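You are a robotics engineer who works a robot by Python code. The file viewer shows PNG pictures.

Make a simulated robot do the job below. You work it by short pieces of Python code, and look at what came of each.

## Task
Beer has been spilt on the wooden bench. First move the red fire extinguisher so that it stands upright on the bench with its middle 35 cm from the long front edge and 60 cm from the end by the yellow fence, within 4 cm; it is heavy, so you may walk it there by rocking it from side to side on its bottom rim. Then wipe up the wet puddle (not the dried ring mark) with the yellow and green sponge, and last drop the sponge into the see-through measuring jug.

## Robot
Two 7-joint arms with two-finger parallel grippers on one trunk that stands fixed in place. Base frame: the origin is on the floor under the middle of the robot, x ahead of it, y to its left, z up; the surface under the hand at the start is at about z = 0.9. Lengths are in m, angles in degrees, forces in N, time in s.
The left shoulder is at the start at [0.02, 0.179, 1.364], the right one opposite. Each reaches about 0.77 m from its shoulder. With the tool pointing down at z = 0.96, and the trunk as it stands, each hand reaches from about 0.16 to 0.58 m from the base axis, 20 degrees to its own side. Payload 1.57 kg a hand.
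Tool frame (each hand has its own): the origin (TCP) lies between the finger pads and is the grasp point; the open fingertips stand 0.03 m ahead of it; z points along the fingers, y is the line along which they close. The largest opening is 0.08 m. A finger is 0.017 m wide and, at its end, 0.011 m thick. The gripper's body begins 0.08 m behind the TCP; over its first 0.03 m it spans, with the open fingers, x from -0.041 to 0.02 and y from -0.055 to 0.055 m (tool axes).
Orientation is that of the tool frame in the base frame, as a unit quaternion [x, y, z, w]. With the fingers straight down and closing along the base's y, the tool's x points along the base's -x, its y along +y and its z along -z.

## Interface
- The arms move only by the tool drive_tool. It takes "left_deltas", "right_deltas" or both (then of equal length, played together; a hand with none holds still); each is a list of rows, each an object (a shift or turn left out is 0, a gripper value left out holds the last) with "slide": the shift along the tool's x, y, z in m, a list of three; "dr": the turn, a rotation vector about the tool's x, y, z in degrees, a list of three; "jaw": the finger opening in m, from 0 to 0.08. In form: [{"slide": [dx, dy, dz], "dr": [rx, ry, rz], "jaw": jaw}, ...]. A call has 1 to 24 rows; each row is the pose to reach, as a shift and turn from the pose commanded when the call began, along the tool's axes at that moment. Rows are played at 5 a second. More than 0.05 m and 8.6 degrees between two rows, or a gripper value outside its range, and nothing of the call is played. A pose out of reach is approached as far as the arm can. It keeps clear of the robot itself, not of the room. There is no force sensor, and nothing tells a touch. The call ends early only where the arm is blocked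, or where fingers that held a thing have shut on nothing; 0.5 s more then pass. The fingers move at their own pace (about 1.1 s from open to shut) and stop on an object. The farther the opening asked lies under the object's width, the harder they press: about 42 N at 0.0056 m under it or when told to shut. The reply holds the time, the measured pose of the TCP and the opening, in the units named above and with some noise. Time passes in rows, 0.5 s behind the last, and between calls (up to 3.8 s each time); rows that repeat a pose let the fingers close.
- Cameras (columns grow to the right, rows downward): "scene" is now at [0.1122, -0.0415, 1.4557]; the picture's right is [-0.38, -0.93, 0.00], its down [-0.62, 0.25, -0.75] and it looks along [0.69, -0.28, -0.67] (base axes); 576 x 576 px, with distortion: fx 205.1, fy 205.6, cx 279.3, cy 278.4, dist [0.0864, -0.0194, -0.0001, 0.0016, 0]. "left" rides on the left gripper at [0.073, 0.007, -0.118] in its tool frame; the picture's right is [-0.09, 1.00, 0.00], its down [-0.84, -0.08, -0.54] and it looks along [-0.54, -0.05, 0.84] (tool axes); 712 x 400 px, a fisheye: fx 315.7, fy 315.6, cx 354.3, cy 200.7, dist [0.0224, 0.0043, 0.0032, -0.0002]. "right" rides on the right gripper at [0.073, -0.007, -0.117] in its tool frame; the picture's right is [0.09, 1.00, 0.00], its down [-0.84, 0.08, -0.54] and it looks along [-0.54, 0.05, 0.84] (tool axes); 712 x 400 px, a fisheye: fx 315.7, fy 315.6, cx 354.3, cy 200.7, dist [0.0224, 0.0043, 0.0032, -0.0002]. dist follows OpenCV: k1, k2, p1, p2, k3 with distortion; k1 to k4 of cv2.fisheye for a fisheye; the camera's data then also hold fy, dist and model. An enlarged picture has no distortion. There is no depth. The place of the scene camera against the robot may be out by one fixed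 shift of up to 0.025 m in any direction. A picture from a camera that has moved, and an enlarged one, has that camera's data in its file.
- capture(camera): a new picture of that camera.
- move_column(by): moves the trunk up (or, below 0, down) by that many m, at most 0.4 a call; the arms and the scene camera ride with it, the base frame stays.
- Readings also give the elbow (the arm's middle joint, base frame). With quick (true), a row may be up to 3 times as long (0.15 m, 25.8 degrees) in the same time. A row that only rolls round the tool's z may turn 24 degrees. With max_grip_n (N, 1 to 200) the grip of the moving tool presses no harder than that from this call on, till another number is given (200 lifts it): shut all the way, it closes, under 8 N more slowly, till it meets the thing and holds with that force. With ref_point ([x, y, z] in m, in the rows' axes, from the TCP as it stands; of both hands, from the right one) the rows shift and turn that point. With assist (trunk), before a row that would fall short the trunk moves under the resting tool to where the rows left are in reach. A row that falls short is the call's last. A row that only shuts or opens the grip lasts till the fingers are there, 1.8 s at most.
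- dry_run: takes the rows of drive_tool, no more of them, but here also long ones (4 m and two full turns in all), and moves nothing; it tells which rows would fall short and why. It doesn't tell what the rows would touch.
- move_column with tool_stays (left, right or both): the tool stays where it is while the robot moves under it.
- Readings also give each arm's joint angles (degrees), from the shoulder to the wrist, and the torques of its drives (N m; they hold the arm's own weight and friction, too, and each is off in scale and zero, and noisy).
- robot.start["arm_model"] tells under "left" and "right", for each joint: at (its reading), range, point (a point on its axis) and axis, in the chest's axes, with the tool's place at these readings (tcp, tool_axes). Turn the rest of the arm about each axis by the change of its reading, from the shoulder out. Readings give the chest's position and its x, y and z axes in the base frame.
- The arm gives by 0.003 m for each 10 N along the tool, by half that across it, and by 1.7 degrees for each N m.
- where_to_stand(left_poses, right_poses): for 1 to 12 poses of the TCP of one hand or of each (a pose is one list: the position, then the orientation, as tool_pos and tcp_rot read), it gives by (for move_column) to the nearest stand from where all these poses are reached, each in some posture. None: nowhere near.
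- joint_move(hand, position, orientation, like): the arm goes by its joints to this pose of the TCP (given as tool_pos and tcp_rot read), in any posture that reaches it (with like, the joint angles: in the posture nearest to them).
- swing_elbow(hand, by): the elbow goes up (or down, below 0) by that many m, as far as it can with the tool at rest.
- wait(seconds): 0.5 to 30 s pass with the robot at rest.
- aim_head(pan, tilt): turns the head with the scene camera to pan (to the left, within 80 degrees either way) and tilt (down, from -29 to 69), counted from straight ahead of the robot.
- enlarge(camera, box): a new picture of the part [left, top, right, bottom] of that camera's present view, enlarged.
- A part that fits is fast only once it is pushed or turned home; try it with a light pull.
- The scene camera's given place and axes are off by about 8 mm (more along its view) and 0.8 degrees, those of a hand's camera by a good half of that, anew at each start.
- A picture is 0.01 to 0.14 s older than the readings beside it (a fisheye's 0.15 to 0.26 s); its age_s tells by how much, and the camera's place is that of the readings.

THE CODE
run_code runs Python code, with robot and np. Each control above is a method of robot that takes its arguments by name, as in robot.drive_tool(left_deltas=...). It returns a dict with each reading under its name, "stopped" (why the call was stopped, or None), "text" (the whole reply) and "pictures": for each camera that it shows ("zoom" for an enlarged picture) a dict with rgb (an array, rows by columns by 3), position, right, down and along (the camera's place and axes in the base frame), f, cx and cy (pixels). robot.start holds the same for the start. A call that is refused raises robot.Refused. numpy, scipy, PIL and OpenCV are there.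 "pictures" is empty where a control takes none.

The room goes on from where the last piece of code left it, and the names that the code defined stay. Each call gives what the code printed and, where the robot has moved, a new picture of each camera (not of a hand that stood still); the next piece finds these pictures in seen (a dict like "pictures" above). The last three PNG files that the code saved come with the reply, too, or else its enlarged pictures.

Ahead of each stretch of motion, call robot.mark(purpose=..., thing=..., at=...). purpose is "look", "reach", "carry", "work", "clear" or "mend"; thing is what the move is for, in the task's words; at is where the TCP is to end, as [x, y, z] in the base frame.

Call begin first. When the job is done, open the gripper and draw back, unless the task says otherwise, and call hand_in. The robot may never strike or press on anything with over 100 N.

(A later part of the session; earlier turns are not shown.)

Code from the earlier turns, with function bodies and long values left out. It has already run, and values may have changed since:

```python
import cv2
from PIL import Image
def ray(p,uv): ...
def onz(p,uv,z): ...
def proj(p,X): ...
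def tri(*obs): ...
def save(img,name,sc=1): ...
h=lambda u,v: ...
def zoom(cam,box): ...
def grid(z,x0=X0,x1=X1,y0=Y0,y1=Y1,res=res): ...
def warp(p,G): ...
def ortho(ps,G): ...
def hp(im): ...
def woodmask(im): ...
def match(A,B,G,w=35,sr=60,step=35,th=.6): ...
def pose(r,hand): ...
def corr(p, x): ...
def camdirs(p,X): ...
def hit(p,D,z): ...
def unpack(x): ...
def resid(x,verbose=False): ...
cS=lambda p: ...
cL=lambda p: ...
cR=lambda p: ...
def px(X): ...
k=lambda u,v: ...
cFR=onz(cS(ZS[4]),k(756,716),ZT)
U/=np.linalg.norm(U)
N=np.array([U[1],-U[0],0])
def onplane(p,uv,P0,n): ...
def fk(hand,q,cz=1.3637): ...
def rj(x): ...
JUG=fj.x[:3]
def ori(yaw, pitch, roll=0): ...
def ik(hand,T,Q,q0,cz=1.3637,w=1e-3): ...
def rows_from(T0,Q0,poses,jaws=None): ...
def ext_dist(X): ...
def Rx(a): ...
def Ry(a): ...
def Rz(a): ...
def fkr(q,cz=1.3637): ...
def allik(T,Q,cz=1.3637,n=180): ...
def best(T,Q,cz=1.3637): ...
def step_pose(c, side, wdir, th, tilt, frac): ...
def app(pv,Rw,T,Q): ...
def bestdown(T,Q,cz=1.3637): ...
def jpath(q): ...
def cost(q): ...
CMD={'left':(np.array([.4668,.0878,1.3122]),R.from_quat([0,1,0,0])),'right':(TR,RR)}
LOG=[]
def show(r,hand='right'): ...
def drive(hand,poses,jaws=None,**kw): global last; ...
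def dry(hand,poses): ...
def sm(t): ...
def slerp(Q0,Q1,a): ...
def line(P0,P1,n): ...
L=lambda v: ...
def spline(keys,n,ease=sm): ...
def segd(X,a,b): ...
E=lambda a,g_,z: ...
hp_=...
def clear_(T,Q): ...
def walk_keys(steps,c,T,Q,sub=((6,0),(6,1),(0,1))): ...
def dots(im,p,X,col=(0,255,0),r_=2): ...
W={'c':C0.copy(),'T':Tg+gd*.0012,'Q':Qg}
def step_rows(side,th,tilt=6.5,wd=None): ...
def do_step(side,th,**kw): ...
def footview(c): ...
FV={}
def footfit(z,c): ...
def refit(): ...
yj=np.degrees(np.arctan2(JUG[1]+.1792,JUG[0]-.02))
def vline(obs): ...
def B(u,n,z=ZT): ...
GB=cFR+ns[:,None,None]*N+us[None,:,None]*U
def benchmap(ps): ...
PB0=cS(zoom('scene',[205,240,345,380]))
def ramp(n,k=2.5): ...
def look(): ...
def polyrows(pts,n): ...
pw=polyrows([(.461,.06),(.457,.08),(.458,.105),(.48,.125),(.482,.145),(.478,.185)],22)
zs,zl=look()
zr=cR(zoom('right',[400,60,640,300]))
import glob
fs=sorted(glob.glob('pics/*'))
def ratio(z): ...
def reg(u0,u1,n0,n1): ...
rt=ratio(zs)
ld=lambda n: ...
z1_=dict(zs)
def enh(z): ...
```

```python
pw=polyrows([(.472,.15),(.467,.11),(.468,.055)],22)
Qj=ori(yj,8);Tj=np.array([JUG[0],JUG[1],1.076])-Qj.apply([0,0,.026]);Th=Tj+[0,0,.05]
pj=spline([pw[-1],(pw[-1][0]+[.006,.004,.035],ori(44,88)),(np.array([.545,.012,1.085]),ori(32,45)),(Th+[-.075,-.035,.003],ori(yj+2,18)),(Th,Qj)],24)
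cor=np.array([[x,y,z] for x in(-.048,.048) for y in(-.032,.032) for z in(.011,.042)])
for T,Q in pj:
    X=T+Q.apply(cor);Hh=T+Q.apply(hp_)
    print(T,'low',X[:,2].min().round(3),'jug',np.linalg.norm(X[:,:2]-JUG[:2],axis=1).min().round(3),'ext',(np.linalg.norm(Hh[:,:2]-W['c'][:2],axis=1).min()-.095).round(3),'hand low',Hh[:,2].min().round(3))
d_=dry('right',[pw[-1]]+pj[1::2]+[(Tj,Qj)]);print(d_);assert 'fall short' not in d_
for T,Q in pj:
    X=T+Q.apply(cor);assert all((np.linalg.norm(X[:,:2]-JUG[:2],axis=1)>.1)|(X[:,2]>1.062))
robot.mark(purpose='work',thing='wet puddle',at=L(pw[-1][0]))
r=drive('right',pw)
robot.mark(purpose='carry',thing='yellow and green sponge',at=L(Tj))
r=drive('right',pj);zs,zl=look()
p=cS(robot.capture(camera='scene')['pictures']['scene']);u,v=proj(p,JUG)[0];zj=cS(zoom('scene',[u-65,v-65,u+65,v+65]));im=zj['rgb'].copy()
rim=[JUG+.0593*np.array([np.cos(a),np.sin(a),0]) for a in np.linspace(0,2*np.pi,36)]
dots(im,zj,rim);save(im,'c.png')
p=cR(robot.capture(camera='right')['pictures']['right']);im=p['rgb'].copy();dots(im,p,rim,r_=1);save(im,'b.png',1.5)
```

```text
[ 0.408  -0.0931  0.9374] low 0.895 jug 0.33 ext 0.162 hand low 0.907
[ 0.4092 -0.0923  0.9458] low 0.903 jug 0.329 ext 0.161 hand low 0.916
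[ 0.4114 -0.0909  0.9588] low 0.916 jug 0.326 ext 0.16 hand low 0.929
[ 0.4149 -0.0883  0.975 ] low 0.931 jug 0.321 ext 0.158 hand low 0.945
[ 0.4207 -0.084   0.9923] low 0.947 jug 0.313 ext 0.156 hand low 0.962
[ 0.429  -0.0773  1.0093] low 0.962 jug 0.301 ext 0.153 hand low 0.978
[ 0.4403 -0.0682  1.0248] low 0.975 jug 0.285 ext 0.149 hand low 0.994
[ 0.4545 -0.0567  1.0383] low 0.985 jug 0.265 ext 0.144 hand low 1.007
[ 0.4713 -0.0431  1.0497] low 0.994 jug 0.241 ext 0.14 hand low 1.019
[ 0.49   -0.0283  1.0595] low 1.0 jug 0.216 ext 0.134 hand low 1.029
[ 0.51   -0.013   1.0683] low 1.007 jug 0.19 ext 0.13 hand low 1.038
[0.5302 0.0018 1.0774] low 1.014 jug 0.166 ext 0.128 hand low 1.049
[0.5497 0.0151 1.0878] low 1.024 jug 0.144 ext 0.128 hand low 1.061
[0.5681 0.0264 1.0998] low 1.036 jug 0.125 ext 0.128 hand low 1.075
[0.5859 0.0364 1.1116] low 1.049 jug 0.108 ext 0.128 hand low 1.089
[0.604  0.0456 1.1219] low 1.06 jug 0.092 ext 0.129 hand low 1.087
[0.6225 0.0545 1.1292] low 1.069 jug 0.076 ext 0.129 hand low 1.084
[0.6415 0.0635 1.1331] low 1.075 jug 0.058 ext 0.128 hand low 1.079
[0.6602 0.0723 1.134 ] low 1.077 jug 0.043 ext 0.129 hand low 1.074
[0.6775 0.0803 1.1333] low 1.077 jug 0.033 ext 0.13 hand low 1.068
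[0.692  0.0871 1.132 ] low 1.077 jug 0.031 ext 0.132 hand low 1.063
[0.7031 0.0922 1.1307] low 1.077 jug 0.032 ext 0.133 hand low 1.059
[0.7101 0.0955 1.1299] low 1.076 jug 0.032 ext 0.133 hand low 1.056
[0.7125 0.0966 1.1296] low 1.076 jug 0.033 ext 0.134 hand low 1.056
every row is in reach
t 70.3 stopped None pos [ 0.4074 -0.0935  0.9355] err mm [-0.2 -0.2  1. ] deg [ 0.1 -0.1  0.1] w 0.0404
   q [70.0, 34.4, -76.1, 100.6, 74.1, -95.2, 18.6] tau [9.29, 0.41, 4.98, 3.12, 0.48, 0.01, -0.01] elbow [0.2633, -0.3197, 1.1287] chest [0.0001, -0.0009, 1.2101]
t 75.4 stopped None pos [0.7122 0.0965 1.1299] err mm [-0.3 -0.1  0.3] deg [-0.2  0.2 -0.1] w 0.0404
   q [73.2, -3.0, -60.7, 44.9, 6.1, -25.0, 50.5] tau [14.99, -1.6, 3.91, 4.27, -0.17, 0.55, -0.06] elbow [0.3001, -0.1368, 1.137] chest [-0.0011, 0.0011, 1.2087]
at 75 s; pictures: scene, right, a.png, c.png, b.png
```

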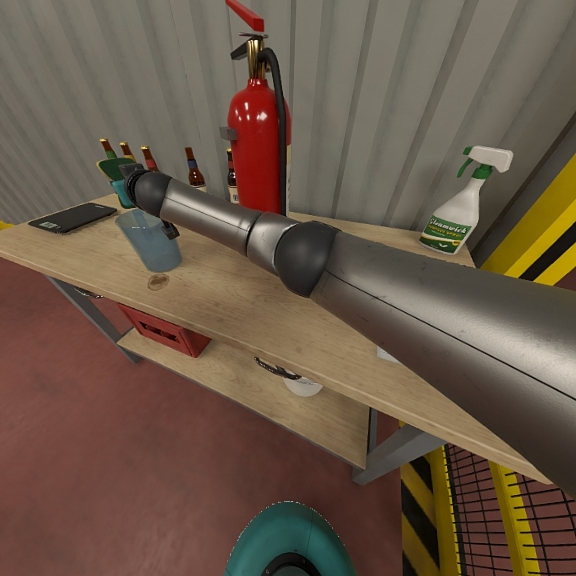

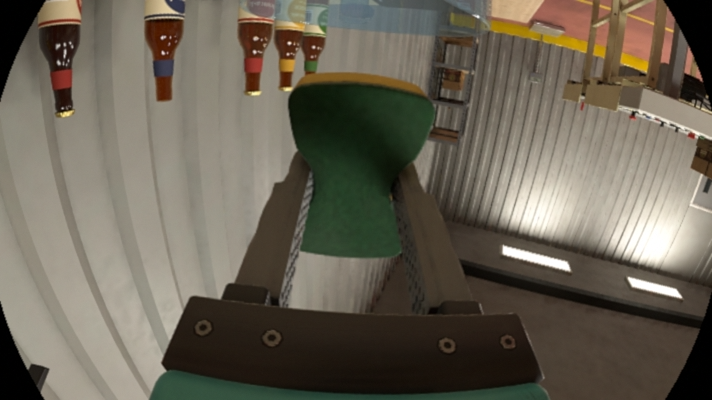

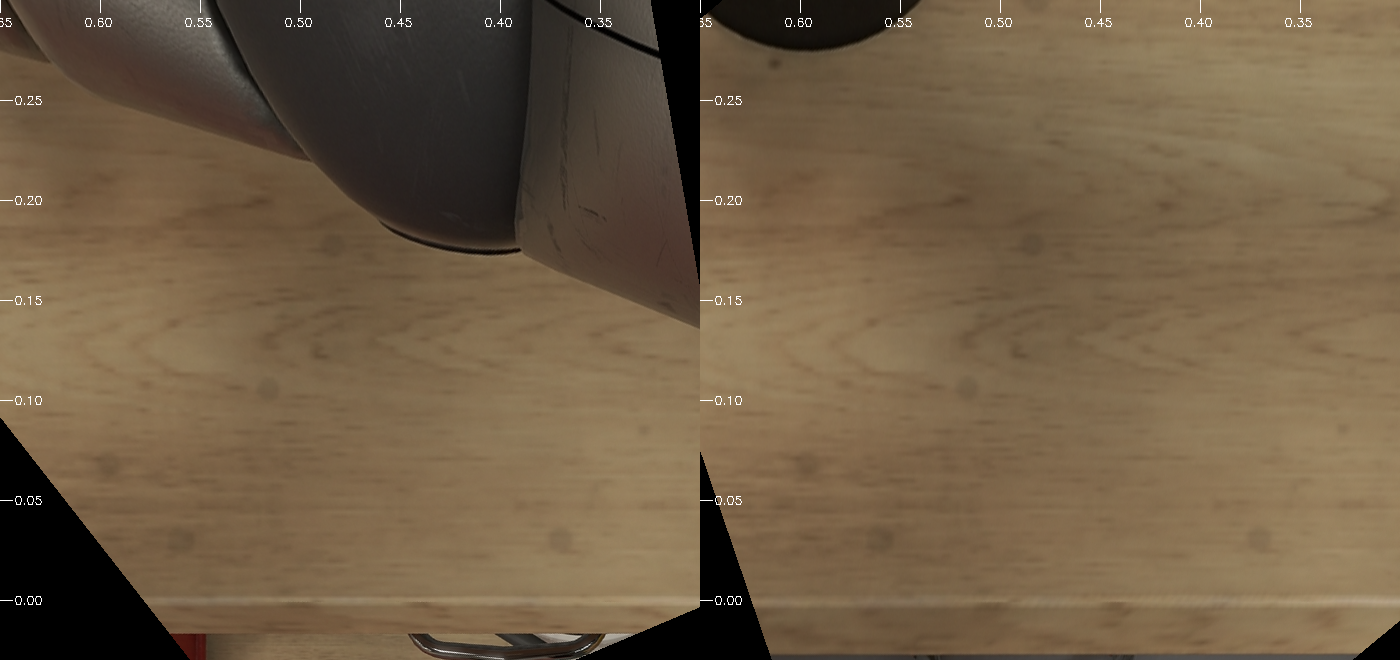

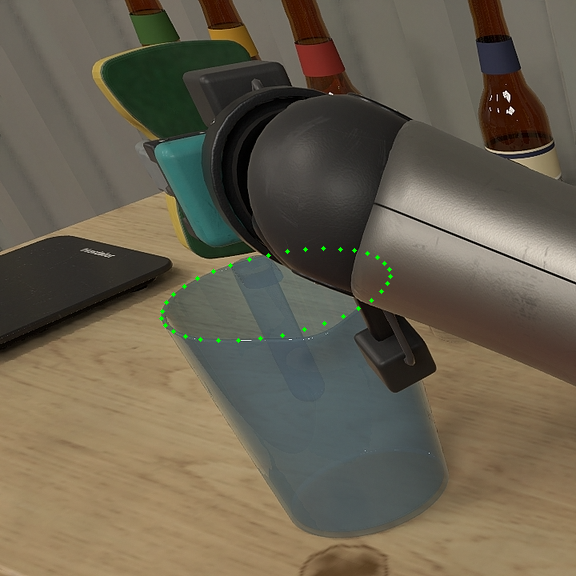

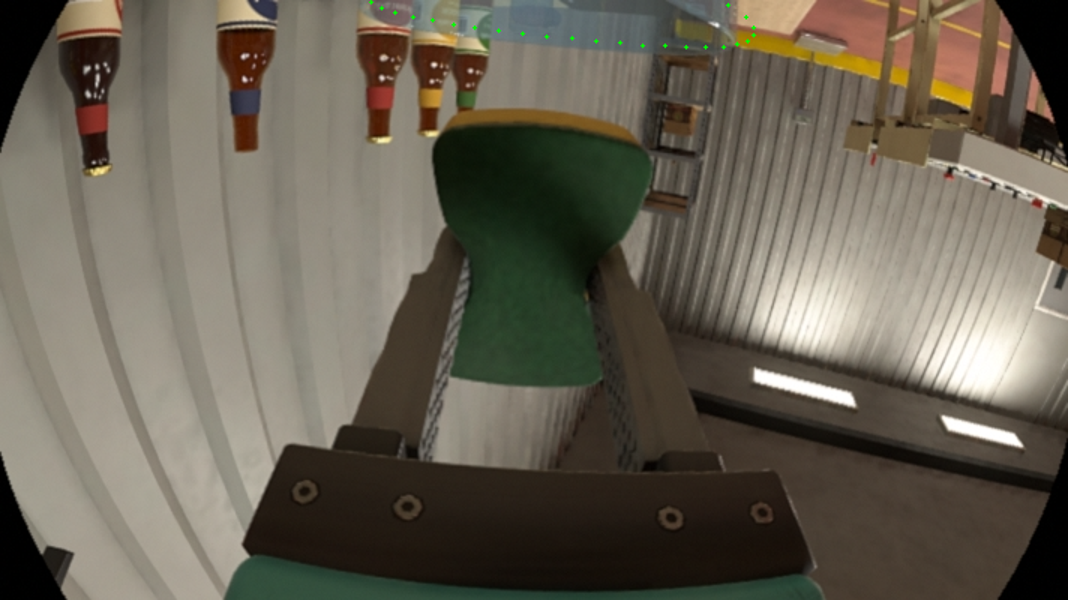

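```python
Tj2=Tj+[.002,-.001,0]
pd=line(CMD['right'],(Tj2,Qj),6)
d_=dry('right',pd);assert 'fall short' not in d_,d_
robot.mark(purpose='carry',thing='yellow and green sponge',at=L(Tj2))
r=drive('right',pd)
robot.mark(purpose='clear',thing='yellow and green sponge',at=L(Tj2))
r=drive('right',[(Tj2,Qj)],[.08])
zj=cS(zoom('scene',[u-65,v-65,u+65,v+65]))
```

```text
t 77.1 stopped None pos [0.7143 0.0954 1.0796] err mm [-0.2 -0.2 -0. ] deg [-0.2  0.3 -0.1] w 0.0404
   q [68.1, -6.0, -56.8, 38.2, -4.6, -18.3, 54.4] tau [14.38, -2.07, 3.43, 4.66, -0.25, 0.61, 0.02] elbow [0.2922, -0.1263, 1.1144] chest [-0.0011, 0.0011, 1.2087]
t 77.8 stopped None pos [0.7138 0.0955 1.0797] err mm [-0.7 -0.1  0.1] deg [-0.2  0.3 -0.1] w 0.08
   q [68.2, -5.9, -56.9, 38.3, -4.4, -18.4, 54.3] tau [14.33, -1.15, 3.22, 4.82, -0.17, 0.54, -0.01] elbow [0.2911, -0.1266, 1.1177] chest [-0.0011, 0.0011, 1.2087]
at 78 s; pictures: scene, right, 138_zoom.png
```

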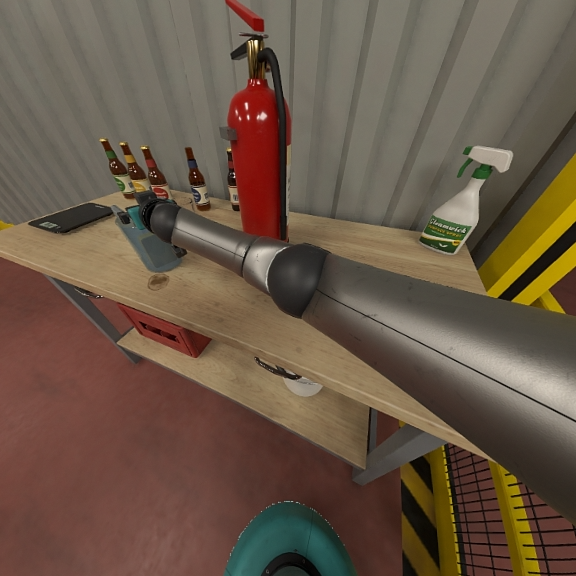

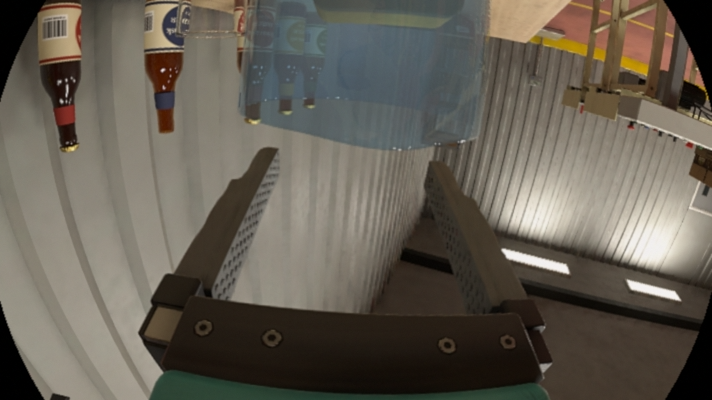

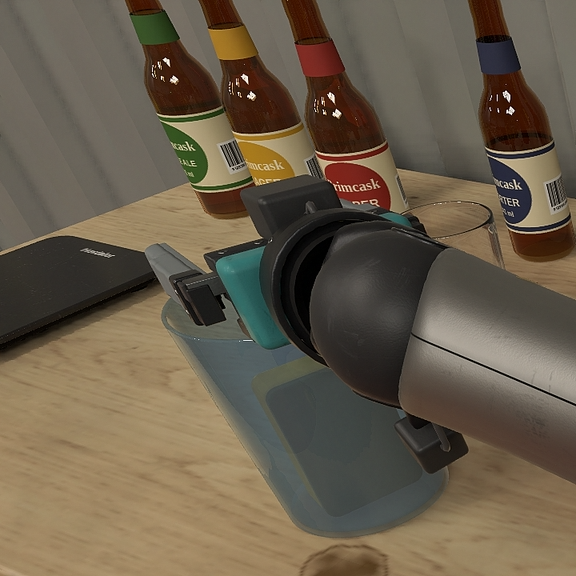

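```python
bk=-Qj.apply([0,0,1]);Tend=Tj2+bk*.17+[0,0,.09]
pe=line(CMD['right'],(Tend,Qj),9)
d_=dry('right',pe);assert 'fall short' not in d_,d_
robot.mark(purpose='clear',thing='see-through measuring jug',at=L(Tend))
r=drive('right',pe)
footview(W['c'])
for k_ in FV:
    c,e=footfit(FV[k_],W['c']);print(k_,c,e,'from end',(c-cFR)@U,'from front',(c-cFR)@N)
zl=cL(zoom('left',[20,70,160,220]));save(benchmap([zl]),'b.png')
zj=cS(zoom('scene',[u-80,v-80,u+80,v+80]));save(zj['rgb'],'c.png')
```

```text
t 80.2 stopped None pos [0.5571 0.0327 1.1935] err mm [-1.  -0.6  0.2] deg [-0.2  0.2 -0.1] w 0.08
   q [64.5, 22.7, -56.4, 109.3, 10.2, -63.3, 52.4] tau [11.79, -0.33, 5.78, 2.98, -0.47, 0.6, 0.02] elbow [0.2741, -0.2724, 1.1051] chest [-0.0011, 0.0011, 1.209]
scene [ 0.7056 -0.2098  0.8985] 0.00014913528598538978 from end 0.5953380764084034 from front 0.34854403981830595
left [ 0.7073 -0.2091  0.8985] 0.00012019173162777091 from end 0.5969867175258204 from front 0.34925689344728633
at 80 s; pictures: scene, right, a.png, b.png, c.png
```

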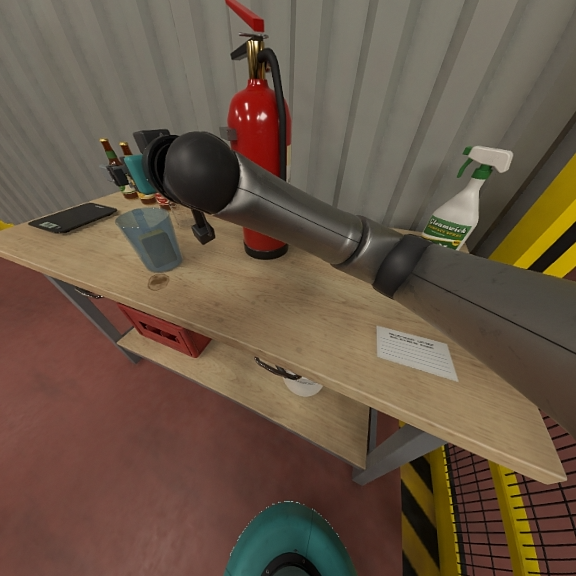

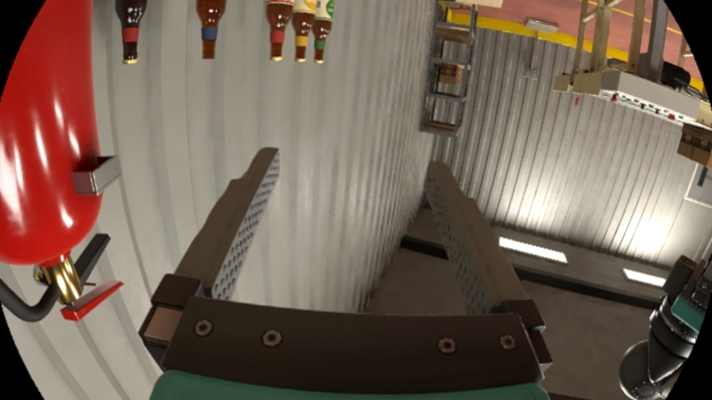

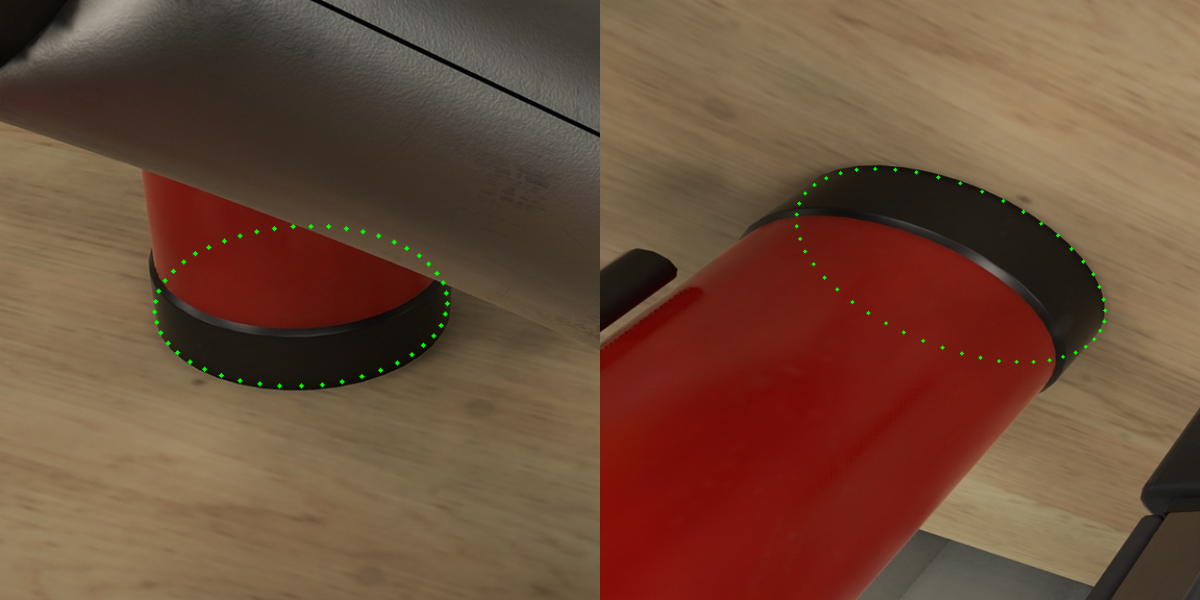

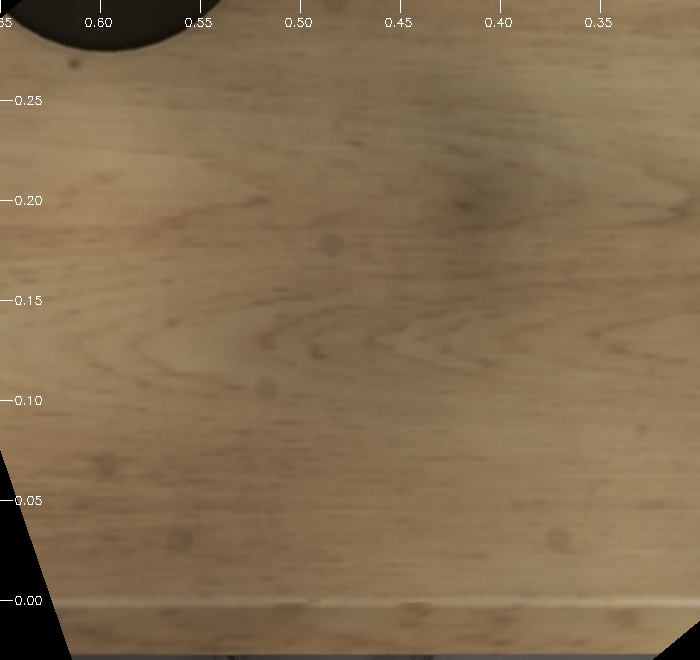

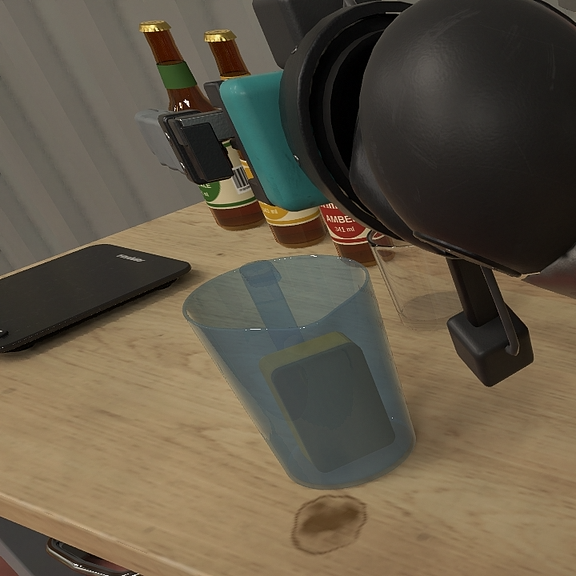

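Request:
hand_in()

```text
Handed in.
```

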